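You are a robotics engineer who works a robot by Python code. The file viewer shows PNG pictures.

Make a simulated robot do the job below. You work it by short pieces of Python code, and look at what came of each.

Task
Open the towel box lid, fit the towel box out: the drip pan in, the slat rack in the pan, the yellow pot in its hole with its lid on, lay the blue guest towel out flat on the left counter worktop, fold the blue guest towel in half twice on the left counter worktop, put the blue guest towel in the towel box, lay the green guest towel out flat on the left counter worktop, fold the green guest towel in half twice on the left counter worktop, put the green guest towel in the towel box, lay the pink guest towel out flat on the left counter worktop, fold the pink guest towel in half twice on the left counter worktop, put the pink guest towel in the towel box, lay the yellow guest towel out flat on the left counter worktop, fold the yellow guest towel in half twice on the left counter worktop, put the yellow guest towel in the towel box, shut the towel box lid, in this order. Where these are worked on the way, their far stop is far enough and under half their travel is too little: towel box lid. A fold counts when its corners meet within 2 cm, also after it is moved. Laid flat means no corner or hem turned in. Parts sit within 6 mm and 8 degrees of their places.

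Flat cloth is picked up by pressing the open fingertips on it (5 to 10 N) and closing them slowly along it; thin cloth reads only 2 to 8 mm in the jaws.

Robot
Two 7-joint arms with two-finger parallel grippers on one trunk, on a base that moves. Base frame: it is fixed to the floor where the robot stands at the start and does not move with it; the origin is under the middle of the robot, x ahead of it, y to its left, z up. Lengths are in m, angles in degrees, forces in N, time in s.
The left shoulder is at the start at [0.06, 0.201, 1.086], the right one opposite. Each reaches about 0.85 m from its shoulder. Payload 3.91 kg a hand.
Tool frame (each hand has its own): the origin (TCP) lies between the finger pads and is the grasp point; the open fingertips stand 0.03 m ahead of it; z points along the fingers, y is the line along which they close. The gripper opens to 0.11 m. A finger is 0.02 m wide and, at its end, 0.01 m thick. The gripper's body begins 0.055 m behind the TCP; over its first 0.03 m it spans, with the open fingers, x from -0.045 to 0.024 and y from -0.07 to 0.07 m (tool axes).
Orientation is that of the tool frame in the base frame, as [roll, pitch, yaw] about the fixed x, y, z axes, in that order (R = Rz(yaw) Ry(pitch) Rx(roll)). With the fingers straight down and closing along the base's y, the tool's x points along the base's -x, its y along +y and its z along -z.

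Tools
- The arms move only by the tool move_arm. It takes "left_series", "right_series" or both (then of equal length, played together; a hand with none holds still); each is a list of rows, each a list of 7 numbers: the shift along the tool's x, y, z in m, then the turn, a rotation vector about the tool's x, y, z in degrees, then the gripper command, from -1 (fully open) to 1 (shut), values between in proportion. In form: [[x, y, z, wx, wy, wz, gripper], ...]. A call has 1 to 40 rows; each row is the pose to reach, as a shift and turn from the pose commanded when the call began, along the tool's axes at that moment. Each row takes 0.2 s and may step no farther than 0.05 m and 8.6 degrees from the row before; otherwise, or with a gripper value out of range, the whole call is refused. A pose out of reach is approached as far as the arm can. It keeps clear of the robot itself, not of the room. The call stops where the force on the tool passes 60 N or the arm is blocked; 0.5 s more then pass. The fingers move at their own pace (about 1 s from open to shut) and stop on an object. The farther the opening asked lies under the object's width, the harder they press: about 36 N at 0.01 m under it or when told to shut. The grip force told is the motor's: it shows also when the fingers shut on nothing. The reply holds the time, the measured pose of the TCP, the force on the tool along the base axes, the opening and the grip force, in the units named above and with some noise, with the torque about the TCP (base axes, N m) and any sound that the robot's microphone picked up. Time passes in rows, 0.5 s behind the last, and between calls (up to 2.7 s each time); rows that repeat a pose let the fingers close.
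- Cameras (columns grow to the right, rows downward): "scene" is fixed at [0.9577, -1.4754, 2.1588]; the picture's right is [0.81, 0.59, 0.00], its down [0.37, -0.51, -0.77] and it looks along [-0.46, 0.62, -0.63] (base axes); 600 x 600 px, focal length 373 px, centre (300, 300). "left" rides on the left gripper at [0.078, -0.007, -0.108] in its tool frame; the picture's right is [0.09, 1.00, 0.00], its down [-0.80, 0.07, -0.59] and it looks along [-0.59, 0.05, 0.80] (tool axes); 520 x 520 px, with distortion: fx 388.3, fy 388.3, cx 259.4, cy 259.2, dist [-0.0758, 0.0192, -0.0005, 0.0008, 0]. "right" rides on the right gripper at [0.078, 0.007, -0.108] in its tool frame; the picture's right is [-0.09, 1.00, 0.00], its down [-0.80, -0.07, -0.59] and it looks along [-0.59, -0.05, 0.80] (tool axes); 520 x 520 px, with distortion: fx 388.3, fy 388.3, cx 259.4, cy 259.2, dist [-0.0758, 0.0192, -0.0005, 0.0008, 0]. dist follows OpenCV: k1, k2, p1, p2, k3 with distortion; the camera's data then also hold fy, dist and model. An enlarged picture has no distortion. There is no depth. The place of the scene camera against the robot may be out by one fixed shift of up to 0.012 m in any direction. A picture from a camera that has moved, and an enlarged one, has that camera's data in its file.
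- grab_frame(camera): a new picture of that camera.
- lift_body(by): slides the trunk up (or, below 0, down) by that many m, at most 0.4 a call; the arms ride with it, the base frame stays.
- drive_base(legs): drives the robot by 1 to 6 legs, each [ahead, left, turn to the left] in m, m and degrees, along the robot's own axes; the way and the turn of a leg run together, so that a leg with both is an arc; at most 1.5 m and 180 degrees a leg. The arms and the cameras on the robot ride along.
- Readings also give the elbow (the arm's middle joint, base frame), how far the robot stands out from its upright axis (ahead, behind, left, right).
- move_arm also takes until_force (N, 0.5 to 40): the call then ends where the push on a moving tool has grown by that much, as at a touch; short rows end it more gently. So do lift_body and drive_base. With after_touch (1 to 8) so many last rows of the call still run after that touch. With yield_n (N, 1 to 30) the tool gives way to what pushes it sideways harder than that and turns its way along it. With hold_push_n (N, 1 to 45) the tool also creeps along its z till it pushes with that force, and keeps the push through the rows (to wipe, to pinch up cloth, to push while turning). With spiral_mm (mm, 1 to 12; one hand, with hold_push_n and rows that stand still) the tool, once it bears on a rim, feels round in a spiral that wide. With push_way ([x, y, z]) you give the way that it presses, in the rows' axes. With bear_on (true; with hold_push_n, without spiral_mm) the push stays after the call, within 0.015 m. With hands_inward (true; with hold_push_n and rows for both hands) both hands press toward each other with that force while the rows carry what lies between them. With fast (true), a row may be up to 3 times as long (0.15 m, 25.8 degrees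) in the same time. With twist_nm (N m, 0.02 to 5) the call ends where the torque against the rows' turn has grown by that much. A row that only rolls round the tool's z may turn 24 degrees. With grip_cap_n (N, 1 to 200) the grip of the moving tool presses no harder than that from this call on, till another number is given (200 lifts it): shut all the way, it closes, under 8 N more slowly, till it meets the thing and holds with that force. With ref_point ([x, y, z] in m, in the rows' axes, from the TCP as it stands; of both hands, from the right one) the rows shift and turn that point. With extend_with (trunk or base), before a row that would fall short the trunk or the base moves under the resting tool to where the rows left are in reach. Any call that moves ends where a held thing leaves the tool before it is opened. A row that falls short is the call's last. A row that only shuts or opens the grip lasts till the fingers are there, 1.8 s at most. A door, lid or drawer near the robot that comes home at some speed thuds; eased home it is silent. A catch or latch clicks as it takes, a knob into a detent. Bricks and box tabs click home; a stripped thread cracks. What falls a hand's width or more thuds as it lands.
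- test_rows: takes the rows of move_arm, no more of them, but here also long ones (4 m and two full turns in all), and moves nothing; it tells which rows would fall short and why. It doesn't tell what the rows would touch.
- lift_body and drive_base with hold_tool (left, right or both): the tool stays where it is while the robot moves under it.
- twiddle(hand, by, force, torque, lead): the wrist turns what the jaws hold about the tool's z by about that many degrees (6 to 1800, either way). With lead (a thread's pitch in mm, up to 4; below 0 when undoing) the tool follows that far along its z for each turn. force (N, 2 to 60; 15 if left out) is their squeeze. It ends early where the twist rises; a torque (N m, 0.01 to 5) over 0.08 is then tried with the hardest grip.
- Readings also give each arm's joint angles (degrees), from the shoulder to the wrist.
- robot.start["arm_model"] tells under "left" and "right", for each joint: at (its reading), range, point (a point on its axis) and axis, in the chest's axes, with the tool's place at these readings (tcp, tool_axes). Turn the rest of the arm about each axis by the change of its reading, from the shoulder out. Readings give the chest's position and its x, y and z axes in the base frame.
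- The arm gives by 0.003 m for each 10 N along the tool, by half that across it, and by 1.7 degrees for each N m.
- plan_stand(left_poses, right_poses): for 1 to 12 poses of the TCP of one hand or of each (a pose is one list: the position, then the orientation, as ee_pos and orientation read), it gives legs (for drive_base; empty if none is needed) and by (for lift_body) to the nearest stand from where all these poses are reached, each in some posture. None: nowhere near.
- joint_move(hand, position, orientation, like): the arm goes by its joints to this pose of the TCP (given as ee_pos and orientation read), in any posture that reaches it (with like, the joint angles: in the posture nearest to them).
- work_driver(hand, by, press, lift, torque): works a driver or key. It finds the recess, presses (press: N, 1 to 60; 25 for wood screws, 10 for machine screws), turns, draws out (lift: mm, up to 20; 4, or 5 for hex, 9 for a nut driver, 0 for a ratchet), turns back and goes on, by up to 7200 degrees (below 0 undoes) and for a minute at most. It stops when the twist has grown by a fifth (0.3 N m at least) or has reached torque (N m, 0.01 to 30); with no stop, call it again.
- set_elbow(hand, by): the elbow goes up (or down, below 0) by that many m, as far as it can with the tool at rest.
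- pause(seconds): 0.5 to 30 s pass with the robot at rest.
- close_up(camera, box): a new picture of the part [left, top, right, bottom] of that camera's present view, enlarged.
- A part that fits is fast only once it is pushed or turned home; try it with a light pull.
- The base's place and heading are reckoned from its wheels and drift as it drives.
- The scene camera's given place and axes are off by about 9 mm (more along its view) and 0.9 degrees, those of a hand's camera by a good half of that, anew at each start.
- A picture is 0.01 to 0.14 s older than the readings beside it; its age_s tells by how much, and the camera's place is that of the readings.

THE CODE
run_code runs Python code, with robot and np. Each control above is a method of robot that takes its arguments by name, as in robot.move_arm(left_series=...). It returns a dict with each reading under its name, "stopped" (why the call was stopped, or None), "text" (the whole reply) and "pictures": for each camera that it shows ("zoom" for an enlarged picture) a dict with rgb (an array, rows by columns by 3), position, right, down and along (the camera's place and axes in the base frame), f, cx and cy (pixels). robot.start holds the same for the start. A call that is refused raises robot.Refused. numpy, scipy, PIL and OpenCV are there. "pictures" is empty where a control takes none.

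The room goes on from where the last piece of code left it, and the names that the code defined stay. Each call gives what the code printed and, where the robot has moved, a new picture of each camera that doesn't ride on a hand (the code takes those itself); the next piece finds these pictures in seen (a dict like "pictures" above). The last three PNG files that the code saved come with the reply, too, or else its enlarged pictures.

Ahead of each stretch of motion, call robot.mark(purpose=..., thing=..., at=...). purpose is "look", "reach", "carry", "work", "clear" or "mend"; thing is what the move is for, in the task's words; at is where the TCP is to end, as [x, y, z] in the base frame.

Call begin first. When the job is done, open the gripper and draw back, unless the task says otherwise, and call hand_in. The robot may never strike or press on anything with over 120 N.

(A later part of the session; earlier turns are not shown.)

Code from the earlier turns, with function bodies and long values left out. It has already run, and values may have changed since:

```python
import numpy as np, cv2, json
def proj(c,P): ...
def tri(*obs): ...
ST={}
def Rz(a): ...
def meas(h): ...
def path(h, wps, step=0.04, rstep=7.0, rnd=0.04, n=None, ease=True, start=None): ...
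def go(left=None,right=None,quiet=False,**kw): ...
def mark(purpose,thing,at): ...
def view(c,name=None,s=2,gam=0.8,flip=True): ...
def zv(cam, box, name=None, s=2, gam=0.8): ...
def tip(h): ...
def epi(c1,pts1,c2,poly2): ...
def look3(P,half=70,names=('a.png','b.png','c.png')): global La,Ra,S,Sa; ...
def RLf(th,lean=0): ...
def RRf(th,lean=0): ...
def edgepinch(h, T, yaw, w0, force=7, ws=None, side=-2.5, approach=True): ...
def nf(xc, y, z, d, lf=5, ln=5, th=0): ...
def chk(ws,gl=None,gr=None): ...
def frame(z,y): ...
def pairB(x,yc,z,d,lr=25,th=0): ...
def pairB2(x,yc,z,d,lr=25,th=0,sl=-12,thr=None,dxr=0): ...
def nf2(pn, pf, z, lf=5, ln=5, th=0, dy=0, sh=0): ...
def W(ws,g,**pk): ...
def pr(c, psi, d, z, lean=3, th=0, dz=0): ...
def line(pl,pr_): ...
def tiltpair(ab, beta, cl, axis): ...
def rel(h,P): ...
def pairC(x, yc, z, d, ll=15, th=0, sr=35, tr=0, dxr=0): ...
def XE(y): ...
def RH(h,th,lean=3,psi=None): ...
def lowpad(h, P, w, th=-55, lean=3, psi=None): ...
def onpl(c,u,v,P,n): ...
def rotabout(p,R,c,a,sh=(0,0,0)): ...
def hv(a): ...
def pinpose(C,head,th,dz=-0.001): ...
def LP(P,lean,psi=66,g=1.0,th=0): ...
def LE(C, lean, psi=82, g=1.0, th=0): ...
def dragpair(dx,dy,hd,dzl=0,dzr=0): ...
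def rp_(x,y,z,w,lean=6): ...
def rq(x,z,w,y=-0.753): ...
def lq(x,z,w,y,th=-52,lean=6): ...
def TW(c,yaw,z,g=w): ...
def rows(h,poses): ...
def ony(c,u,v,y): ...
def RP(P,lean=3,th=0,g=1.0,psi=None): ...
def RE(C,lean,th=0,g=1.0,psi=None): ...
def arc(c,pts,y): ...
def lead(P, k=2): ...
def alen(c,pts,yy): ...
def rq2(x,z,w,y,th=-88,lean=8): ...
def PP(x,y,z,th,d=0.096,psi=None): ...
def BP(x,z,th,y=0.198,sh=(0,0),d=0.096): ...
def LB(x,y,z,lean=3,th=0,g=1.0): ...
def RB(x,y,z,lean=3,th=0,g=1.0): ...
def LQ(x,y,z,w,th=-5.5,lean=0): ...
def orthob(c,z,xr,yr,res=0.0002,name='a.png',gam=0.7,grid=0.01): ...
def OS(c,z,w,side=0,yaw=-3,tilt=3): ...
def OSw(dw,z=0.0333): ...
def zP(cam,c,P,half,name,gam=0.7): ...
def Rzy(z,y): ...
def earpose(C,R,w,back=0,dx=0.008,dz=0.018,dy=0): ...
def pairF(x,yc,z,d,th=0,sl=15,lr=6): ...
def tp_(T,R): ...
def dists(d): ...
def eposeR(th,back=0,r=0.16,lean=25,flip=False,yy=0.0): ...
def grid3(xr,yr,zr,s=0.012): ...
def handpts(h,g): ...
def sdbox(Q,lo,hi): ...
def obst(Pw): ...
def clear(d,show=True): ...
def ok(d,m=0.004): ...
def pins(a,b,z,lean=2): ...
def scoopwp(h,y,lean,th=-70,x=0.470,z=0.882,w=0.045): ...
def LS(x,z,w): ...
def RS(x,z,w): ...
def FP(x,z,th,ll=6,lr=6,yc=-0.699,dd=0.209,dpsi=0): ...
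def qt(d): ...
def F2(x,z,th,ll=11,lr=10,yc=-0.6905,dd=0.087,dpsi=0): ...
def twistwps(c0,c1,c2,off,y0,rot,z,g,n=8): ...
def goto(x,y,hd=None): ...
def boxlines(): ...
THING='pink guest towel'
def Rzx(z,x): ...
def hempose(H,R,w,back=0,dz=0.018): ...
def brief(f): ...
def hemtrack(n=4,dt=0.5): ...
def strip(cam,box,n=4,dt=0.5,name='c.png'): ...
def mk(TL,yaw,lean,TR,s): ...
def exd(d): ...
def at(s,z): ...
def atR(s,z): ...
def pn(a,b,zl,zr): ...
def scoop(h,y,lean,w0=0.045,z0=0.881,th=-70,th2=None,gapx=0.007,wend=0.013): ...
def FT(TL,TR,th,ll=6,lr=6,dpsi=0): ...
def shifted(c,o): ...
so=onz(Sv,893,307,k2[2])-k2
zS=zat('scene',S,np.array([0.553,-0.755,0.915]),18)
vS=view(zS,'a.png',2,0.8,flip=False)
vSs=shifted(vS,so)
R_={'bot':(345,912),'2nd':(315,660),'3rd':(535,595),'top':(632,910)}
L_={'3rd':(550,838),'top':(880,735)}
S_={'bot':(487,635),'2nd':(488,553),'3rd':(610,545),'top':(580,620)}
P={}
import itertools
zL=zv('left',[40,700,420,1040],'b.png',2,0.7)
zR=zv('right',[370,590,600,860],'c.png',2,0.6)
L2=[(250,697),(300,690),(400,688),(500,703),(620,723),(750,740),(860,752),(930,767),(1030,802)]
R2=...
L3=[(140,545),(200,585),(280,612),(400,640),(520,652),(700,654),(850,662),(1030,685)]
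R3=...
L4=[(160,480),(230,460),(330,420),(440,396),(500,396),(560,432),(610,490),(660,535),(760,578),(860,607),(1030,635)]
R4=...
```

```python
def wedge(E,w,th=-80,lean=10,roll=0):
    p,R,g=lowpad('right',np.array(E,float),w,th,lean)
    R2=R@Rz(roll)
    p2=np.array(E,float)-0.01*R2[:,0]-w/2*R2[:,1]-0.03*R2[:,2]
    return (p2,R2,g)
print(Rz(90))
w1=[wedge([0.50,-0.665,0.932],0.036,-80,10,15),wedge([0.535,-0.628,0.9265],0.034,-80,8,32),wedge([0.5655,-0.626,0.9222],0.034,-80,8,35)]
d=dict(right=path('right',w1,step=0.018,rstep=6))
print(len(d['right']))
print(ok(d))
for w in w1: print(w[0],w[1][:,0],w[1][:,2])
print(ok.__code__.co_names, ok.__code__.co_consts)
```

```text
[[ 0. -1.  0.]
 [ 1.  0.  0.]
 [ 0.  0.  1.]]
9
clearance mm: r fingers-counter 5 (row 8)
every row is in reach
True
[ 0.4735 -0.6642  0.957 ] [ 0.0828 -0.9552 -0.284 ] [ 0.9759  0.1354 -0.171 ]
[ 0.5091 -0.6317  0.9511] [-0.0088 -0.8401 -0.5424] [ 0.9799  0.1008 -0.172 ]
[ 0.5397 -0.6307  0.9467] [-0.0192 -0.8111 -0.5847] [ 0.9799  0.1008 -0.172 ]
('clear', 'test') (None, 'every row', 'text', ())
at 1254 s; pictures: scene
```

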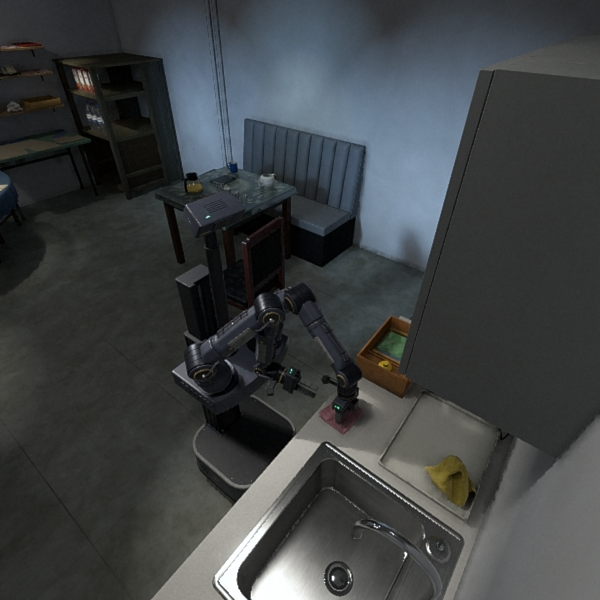

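```python
mark('mend',THING,w1[-1][0])
go(**d)
look3(np.array([0.57,-0.66,0.925]),half=36)
zL=zv('left',[0,640,420,1040],'b.png',2,0.7)
print(tip('right'))
```

```text
t=1256.7 stop=None
 r p=[0.5382, -0.6316, 0.9475] o=[-102.0, 35.6, -91.1] F=[0.9, 0.5, -0.9] M=[-0.01, -0.06, -0.09] w=0.0346 gf=0.1 q=[-46.6, 69.4, -0.3, 112.0, 42.1, -79.1, -72.9]
  >> right joints allow a turn about the tool's z of: [320.0, -20.0]
[ 0.5676 -0.6285  0.9424]
at 1257 s; pictures: scene, a.png, c.png, b.png
```

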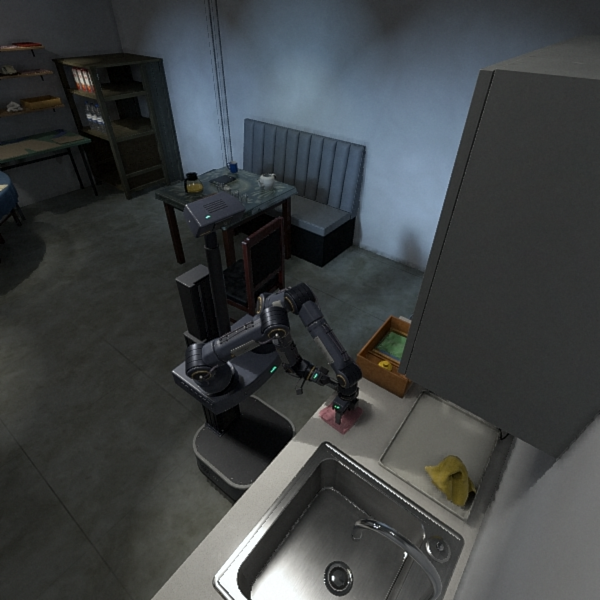

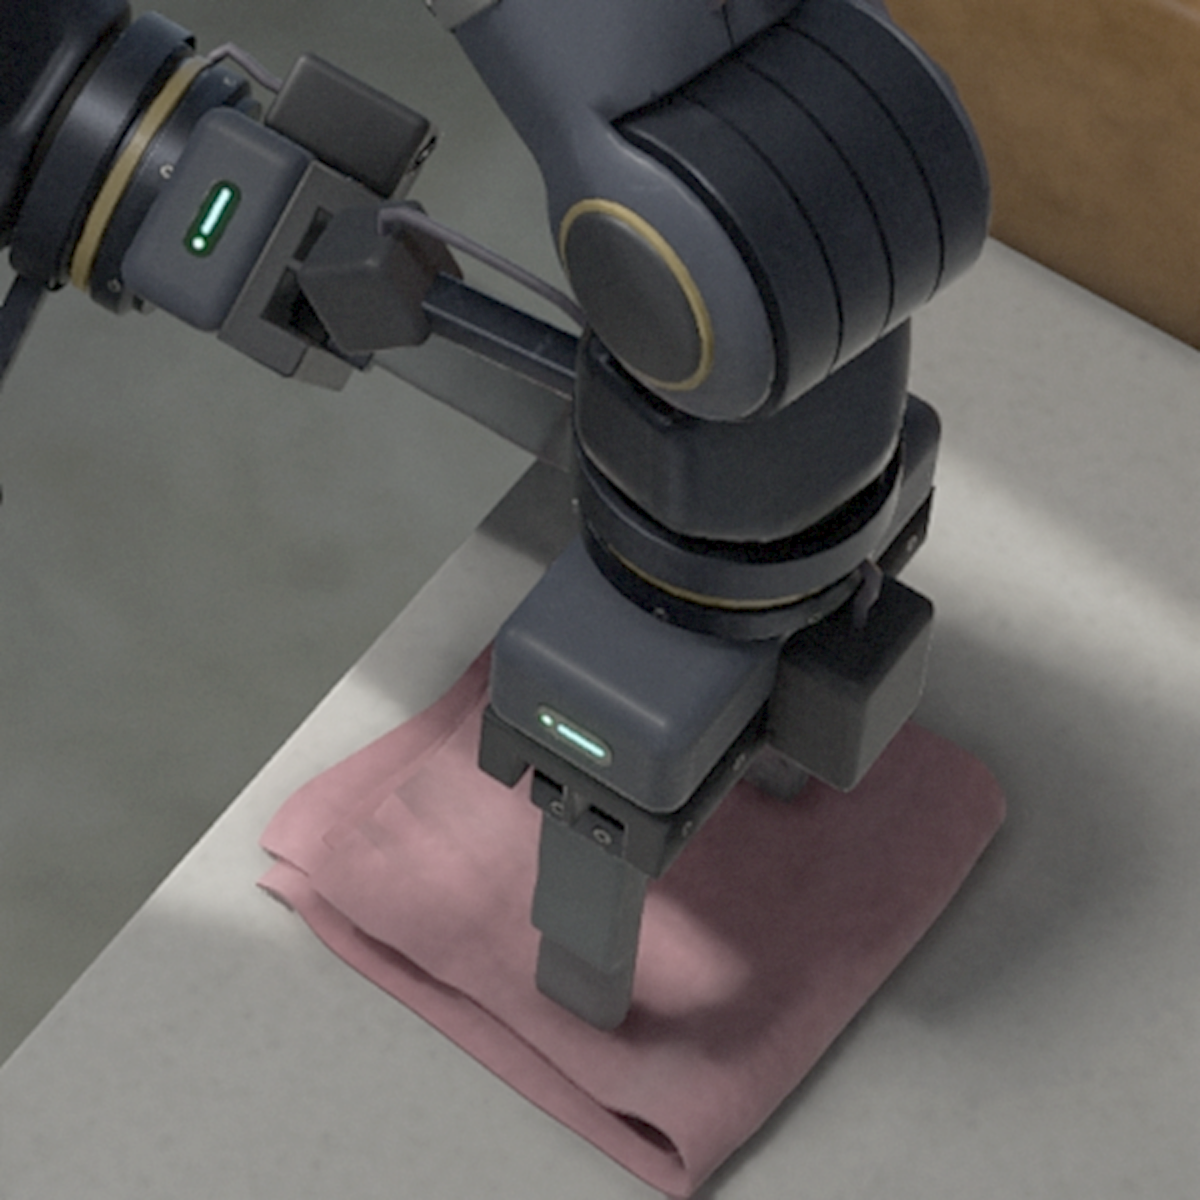

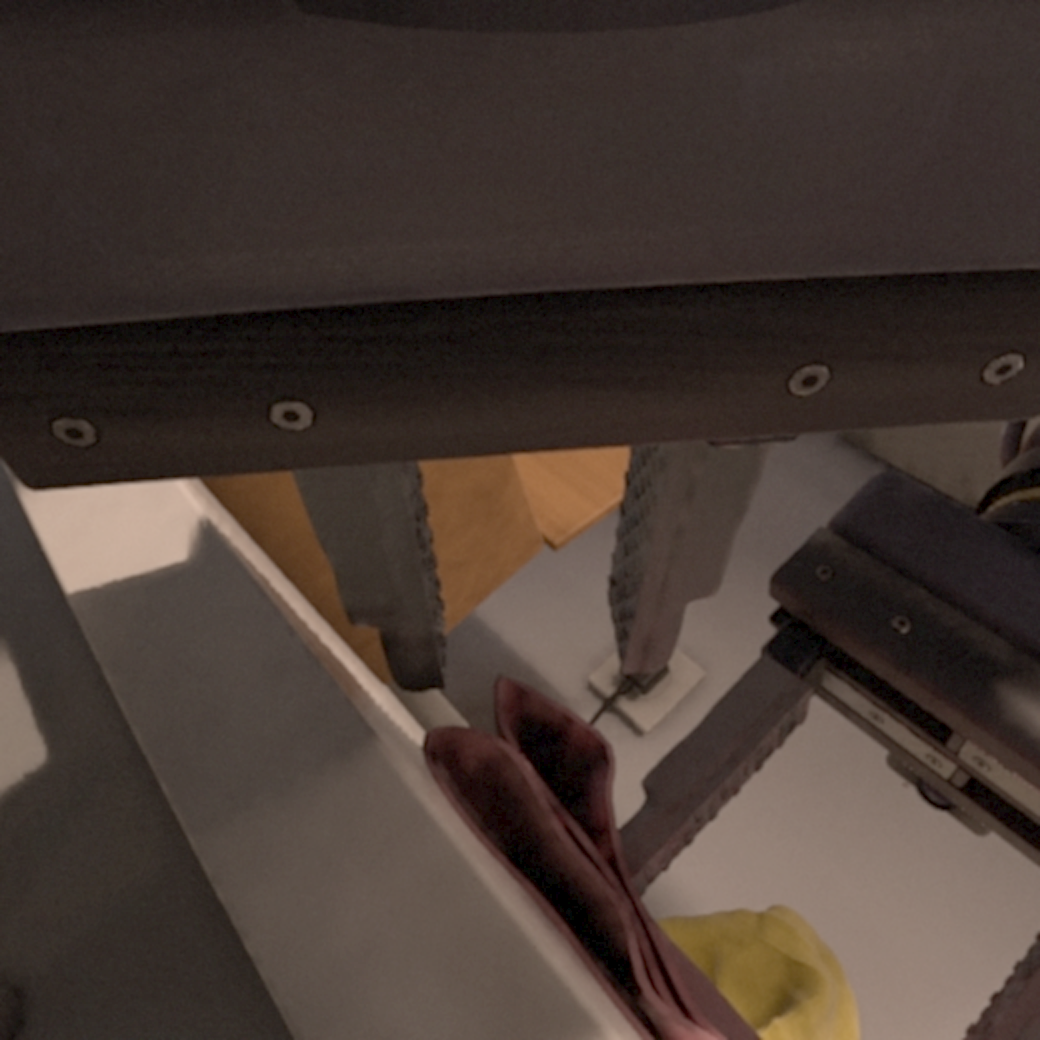

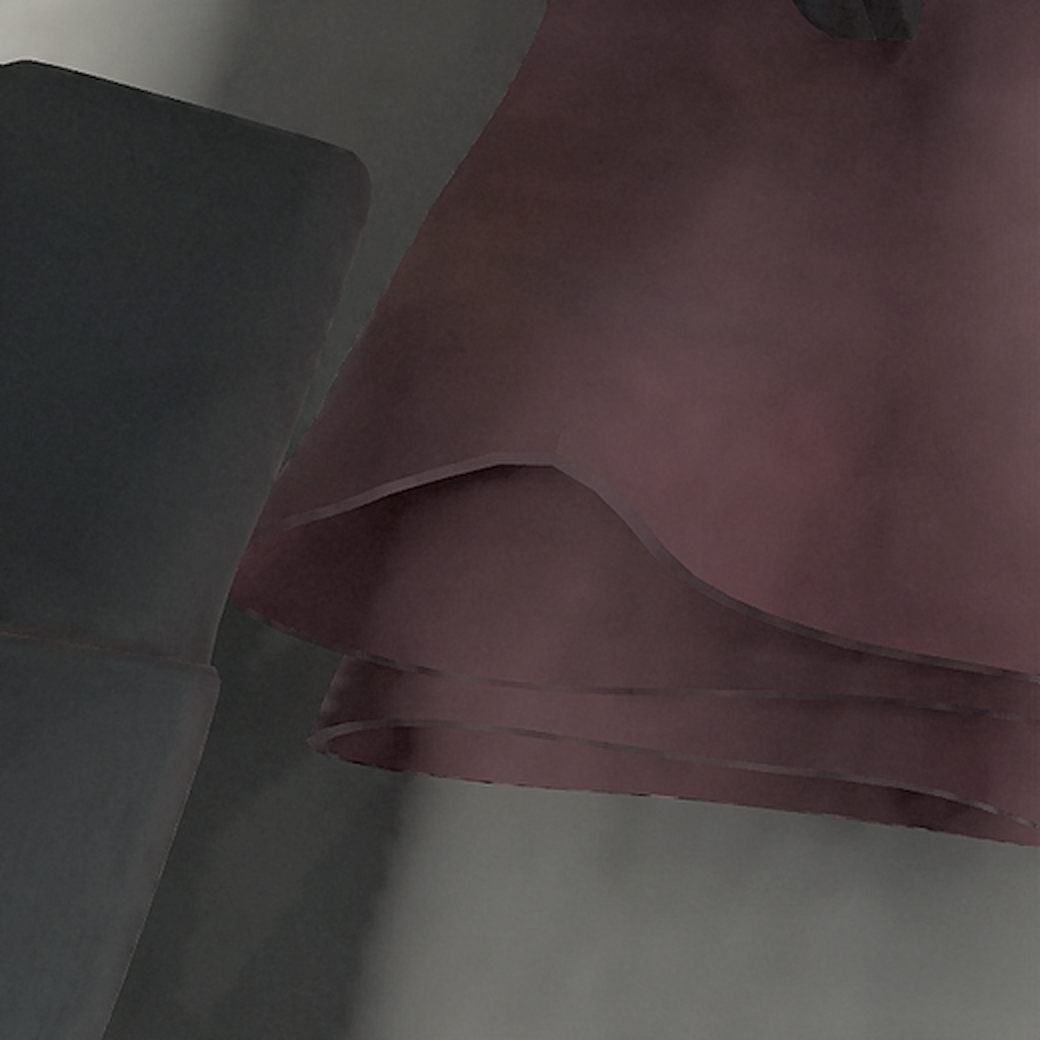

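```python
zR=zv('right',[350,600,650,900],'c.png',2,0.6)
p,R=meas('right'); w=ST['right_width']
E=p+0.03*R[:,2]+w/2*R[:,1]+0.01*R[:,0]
print('edge',E,proj(zR,E), 'edge at hem',E-0.013*R[:,2],proj(zR,E-0.013*R[:,2]))
for nm,Q in (('upF',[0.5561,-0.6365,0.9304]),('loF',[0.5481,-0.6394,0.9156]),('groove',[0.551,-0.648,0.9238])):
    print(nm,proj(zR,np.array(Q)))
```

```text
edge [ 0.564  -0.6267  0.9228] [346.4877 319.9295] edge at hem [ 0.5513 -0.6281  0.925 ] [327.9086 222.0484]
upF [516.0598 290.5785]
loF [300.0072 465.5754]
groove [539.3063 489.9863]
at 1257 s; pictures: c.png
```

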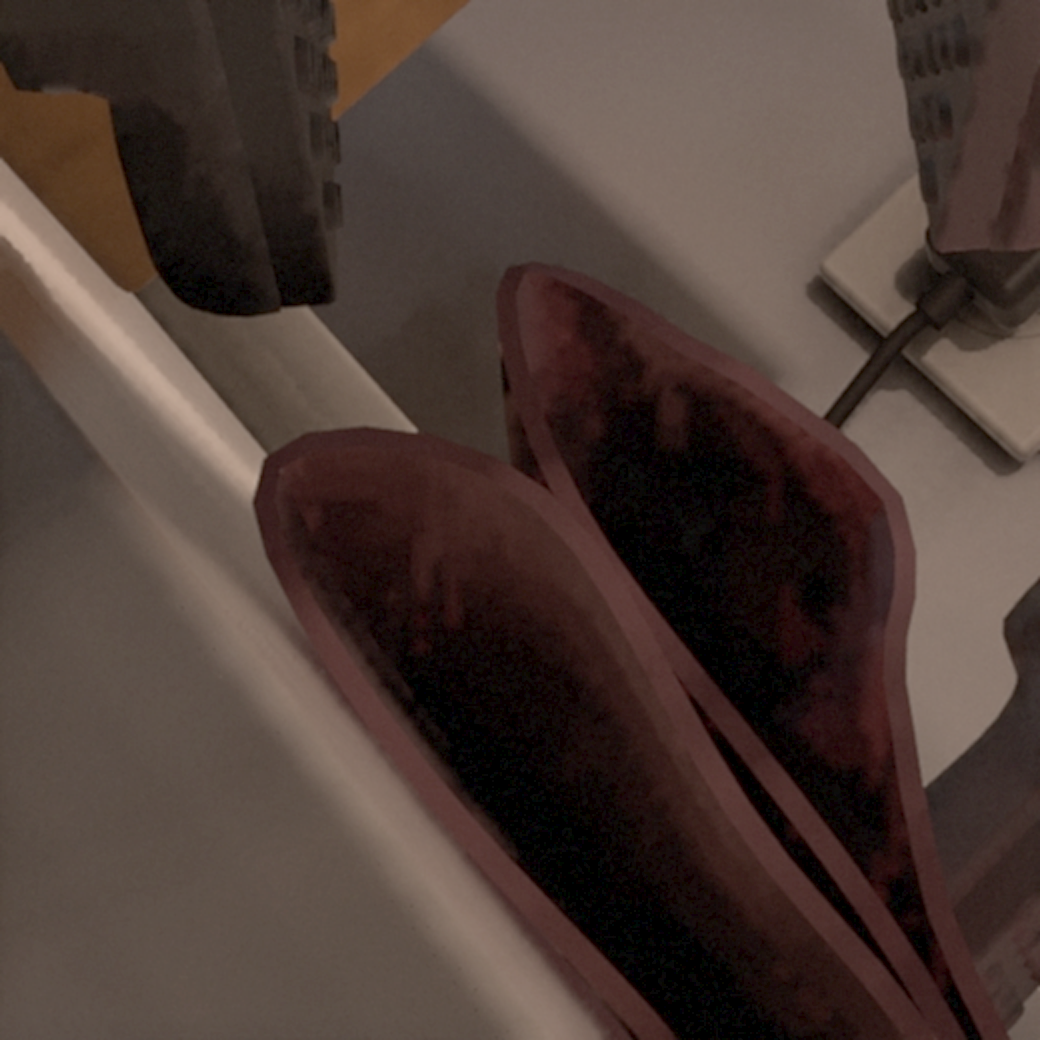

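```python
w2=[wedge([0.5655,-0.641,0.9216],0.034,-80,8,33),wedge([0.566,-0.649,0.9208],0.034,-80,8,20),wedge([0.5665,-0.656,0.9203],0.034,-80,8,8)]
d=dict(right=path('right',w2,step=0.005,rstep=4,rnd=0.005))
print(len(d['right']))
if ok(d,0.001):
    mark('mend',THING,w2[-1][0]); go(**d)
look3(np.array([0.57,-0.66,0.925]),half=36)
zL=zv('left',[0,640,420,1040],'b.png',2,0.7)
zR=zv('right',[300,560,700,960],'c.png',2,0.6)
```

```text
11
clearance mm: r fingers-counter 1 (row 10)
every row is in reach
t=1259.3 stop=None
 r p=[0.5381, -0.6523, 0.9445] o=[-99.8, 9.2, -85.9] F=[1.3, 0.9, -0.8] M=[-0.02, -0.06, -0.12] w=0.0346 gf=0.1 q=[-51.8, 69.3, -8.6, 114.9, 42.6, -75.7, -92.2]
  >> right joints allow a turn about the tool's z of: [350.0, 0.0]
at 1259 s; pictures: scene, a.png, b.png, c.png
```

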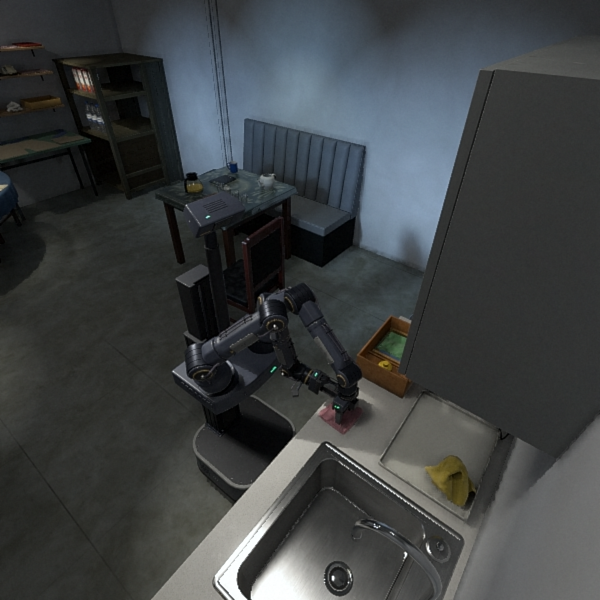

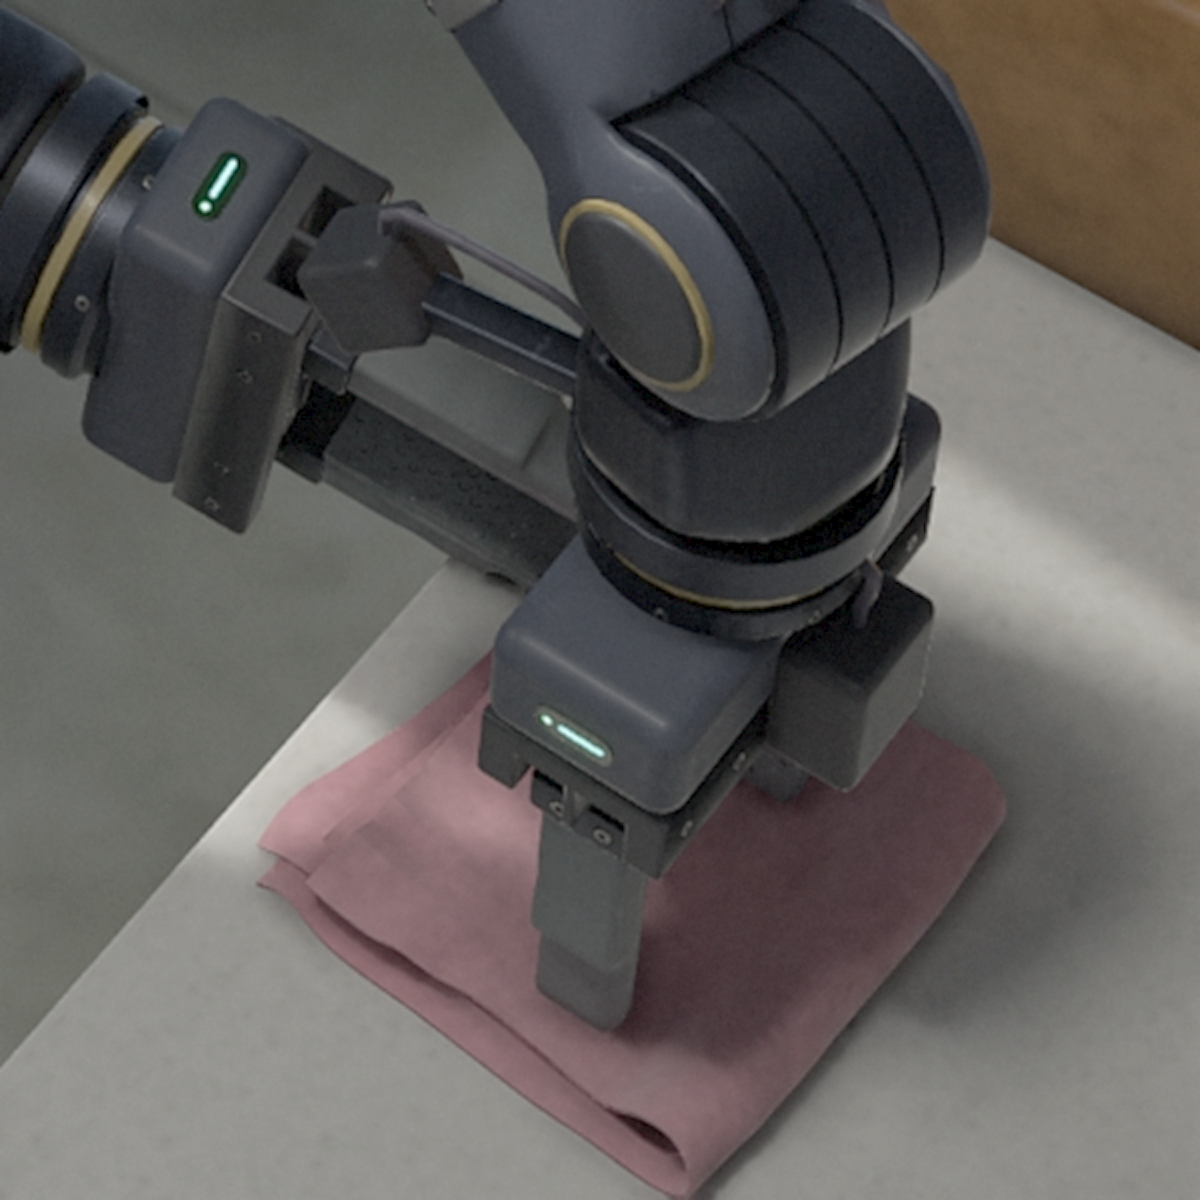

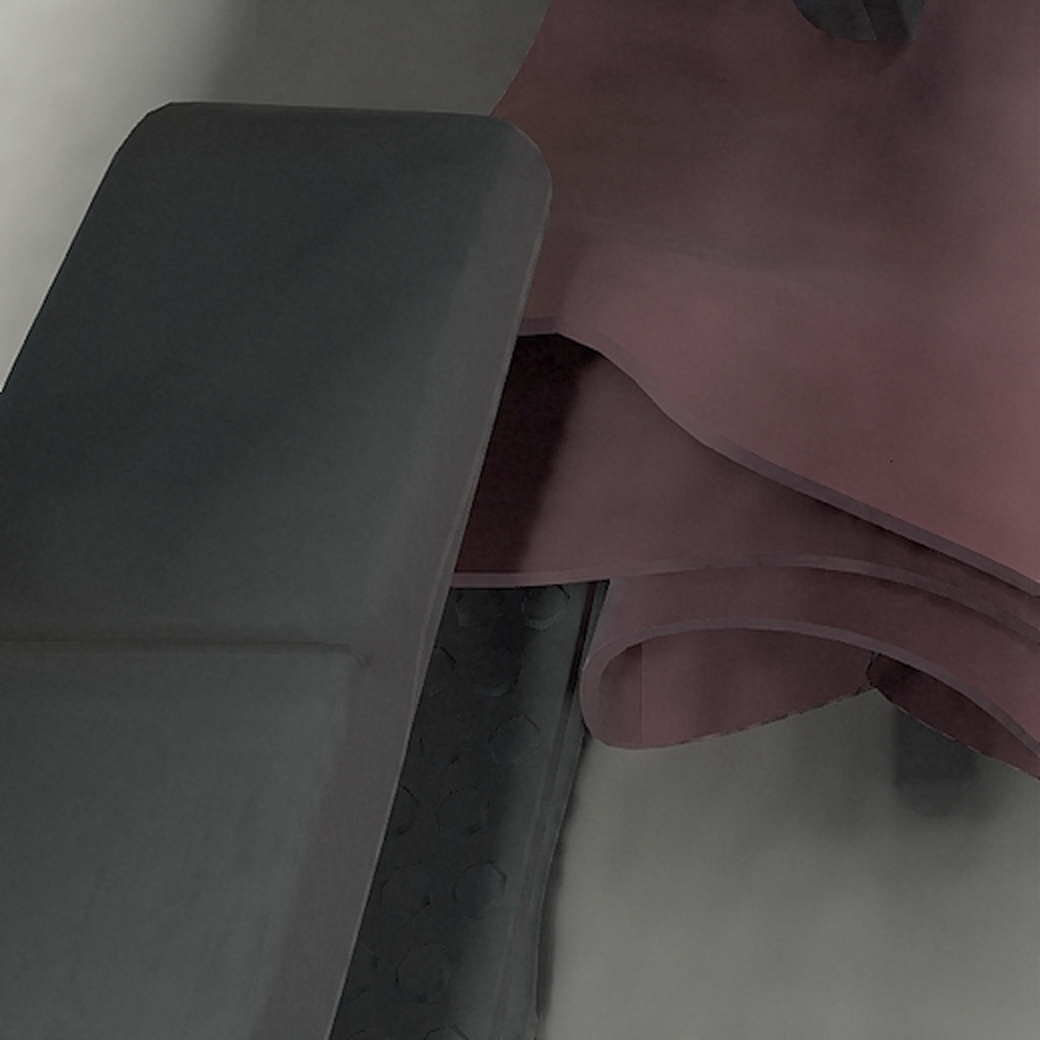

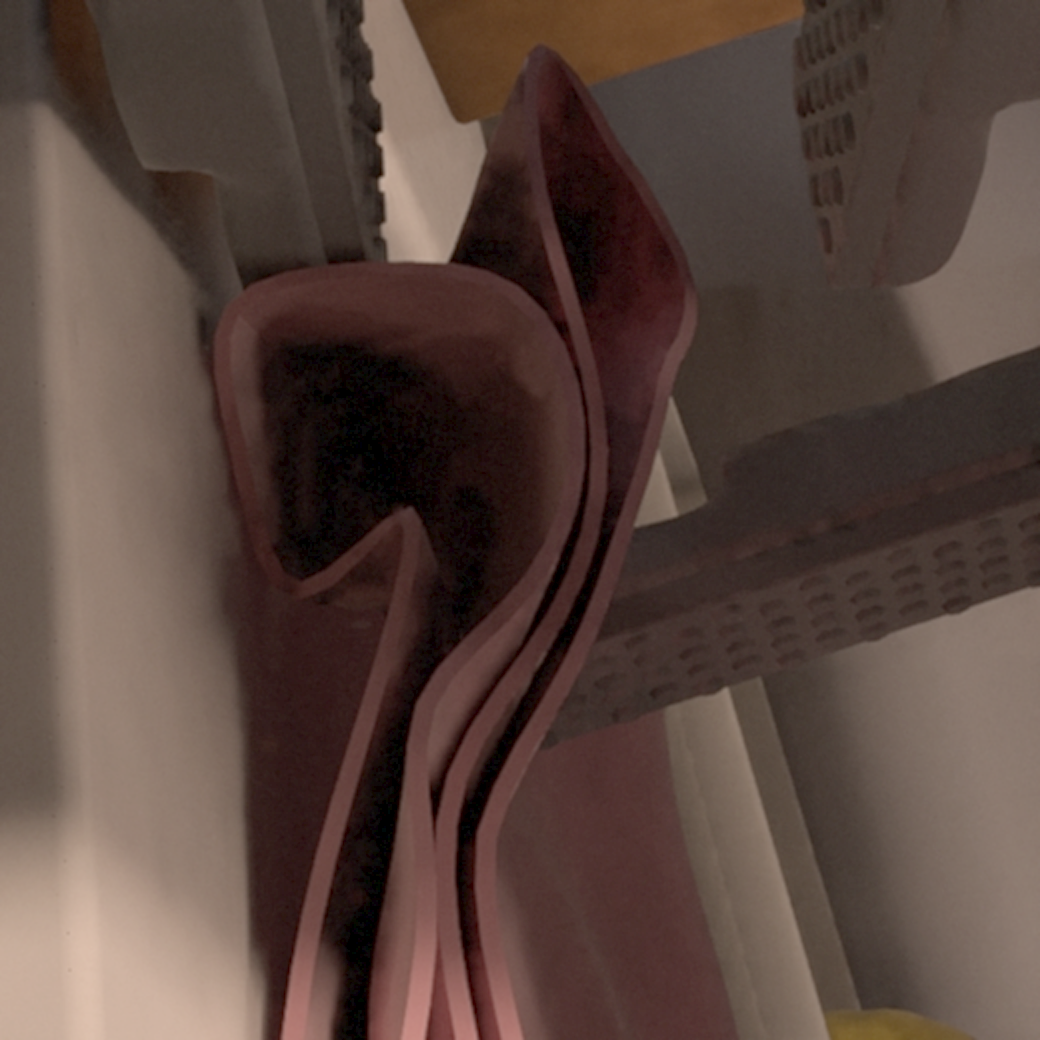

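```python
w3=[wedge([0.5695,-0.6545,0.927],0.032,-80,8,4),wedge([0.5775,-0.653,0.9365],0.028,-81,8,0)]
d=dict(right=path('right',w3,step=0.006,rstep=4,rnd=0.005))
print(len(d['right']))
if ok(d,0.001):
    mark('mend',THING,w3[-1][0]); go(**d)
look3(np.array([0.57,-0.66,0.925]),half=36)
zL=zv('left',[0,560,480,1040],'b.png',2,0.7)
zR=zv('right',[250,560,700,1010],'c.png',2,0.6)
```

```text
5
clearance mm: r fingers-counter 4 (row 0)
every row is in reach
t=1260.6 stop=None
 r p=[0.5478, -0.6469, 0.9562] o=[-98.8, 1.3, -84.2] F=[0.7, 0.7, -1.1] M=[-0.02, -0.09, -0.12] w=0.0295 gf=0.0 q=[-53.8, 68.4, -11.2, 113.5, 42.9, -72.9, -100.1]
  >> right joints allow a turn about the tool's z of: [360.0, 0.0]
at 1261 s; pictures: scene, a.png, b.png, c.png
```

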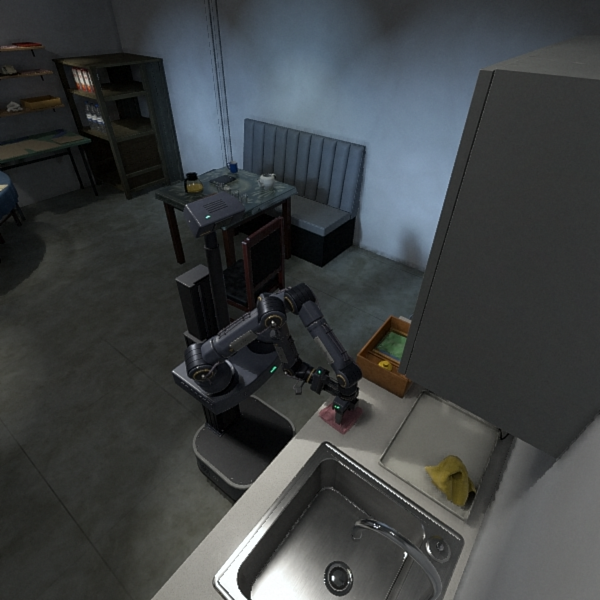

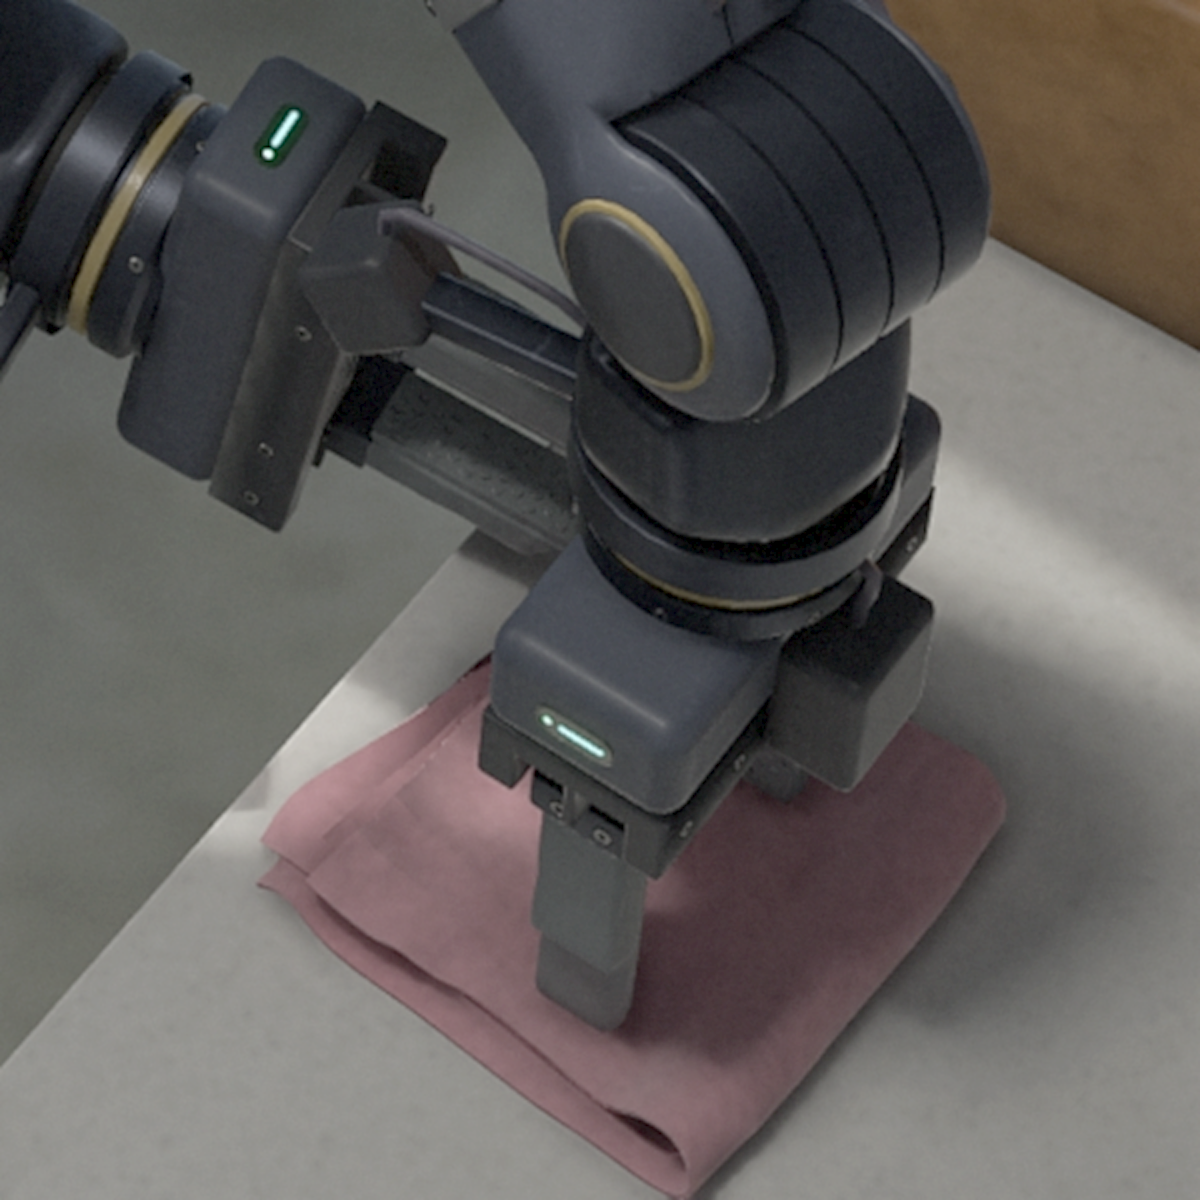

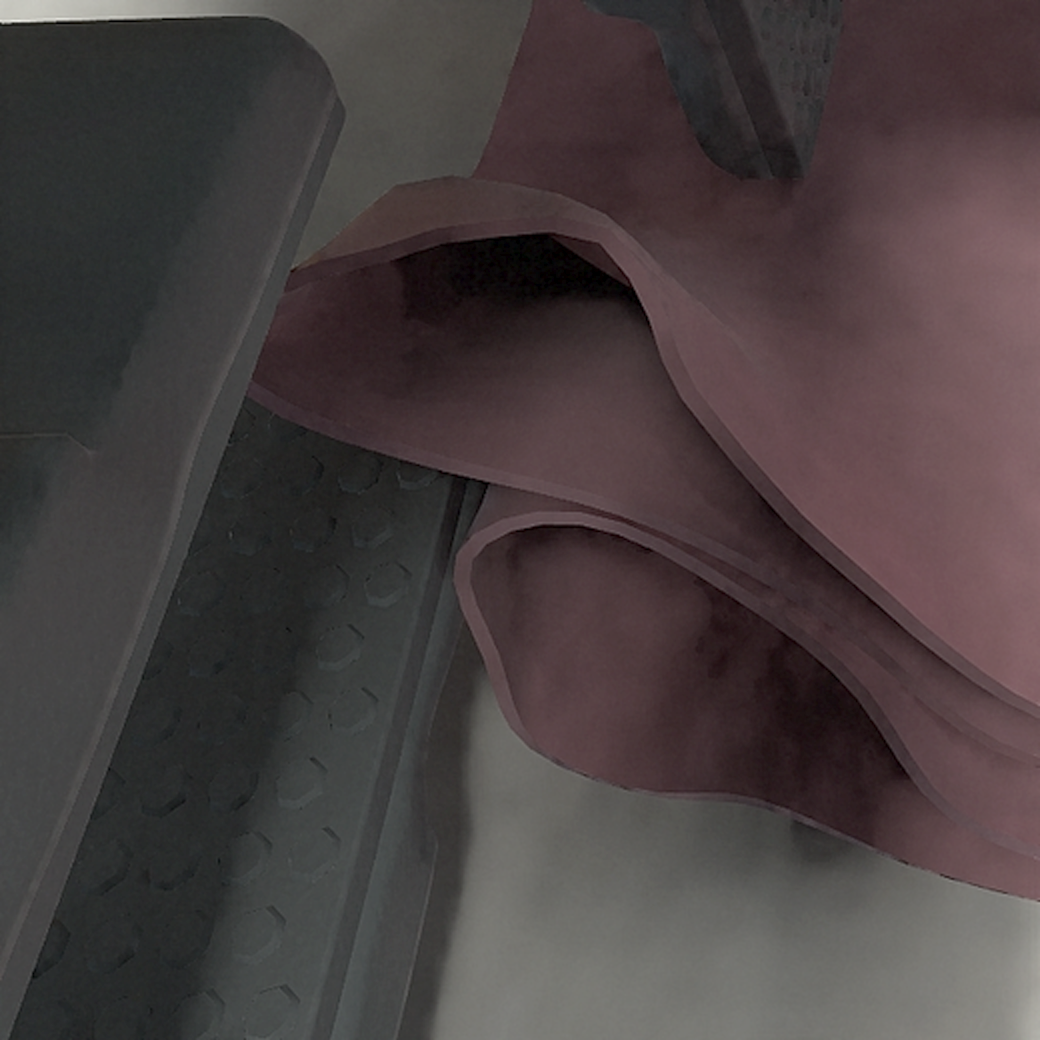

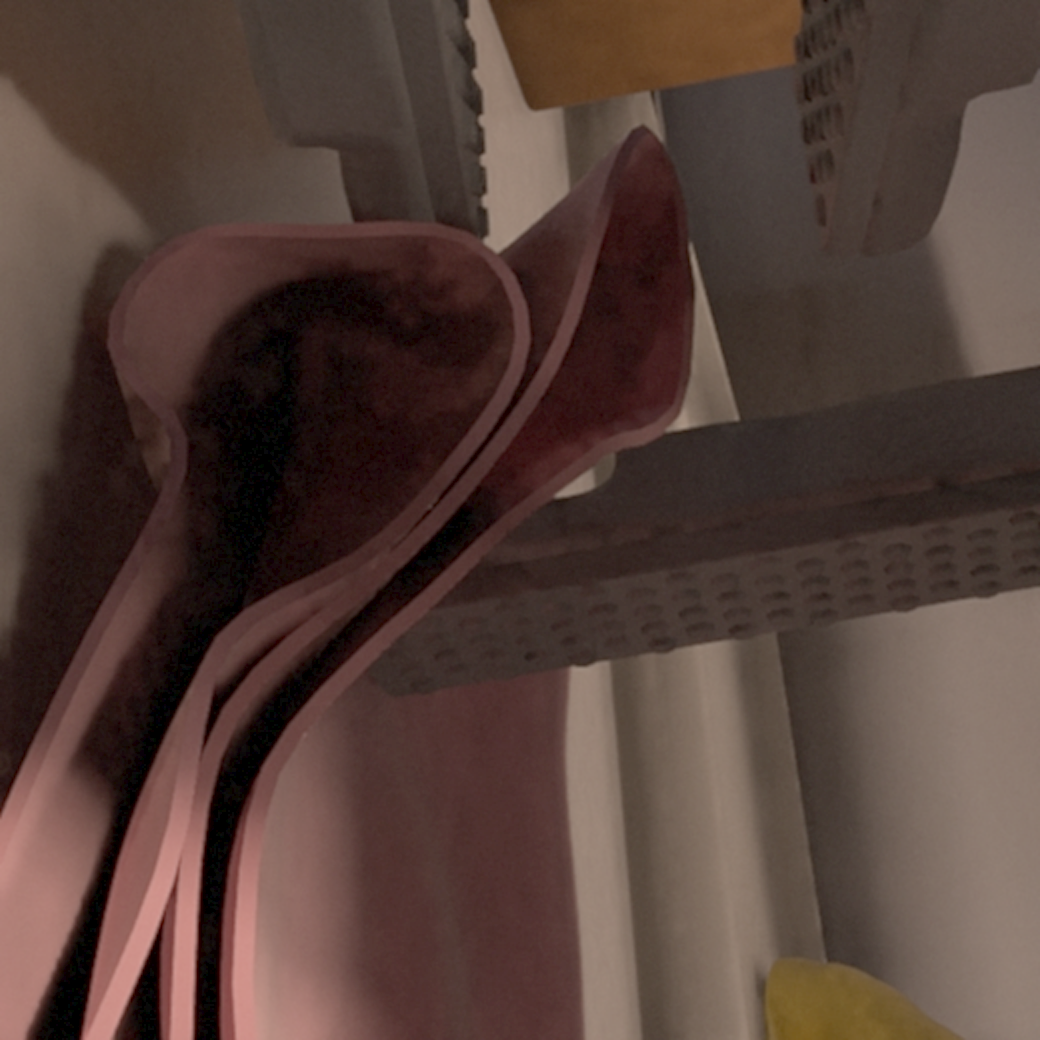

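```python
w3=[wedge([0.578,-0.645,0.9365],0.030,-81,8,14)]
d=dict(right=path('right',w3,step=0.006,rstep=4,rnd=0.005))
print(len(d['right']))
if ok(d,0.001):
    mark('mend',THING,w3[-1][0]); go(**d)
look3(np.array([0.57,-0.66,0.925]),half=36)
zL=zv('left',[0,560,480,1040],'b.png',2,0.7)
zR=zv('right',[250,560,700,1010],'c.png',2,0.6)
```

```text
5
clearance mm: r fingers-counter 16 (row 1)
every row is in reach
t=1261.8 stop=None
 r p=[0.5493, -0.6431, 0.9588] o=[-99.1, 15.0, -86.7] F=[0.8, 0.8, -1.3] M=[-0.01, -0.13, -0.13] w=0.0295 gf=0.0 q=[-50.3, 67.8, -6.9, 112.7, 42.3, -75.1, -90.1]
  >> right joints allow a turn about the tool's z of: [350.0, -10.0]
at 1262 s; pictures: scene, a.png, b.png, c.png
```

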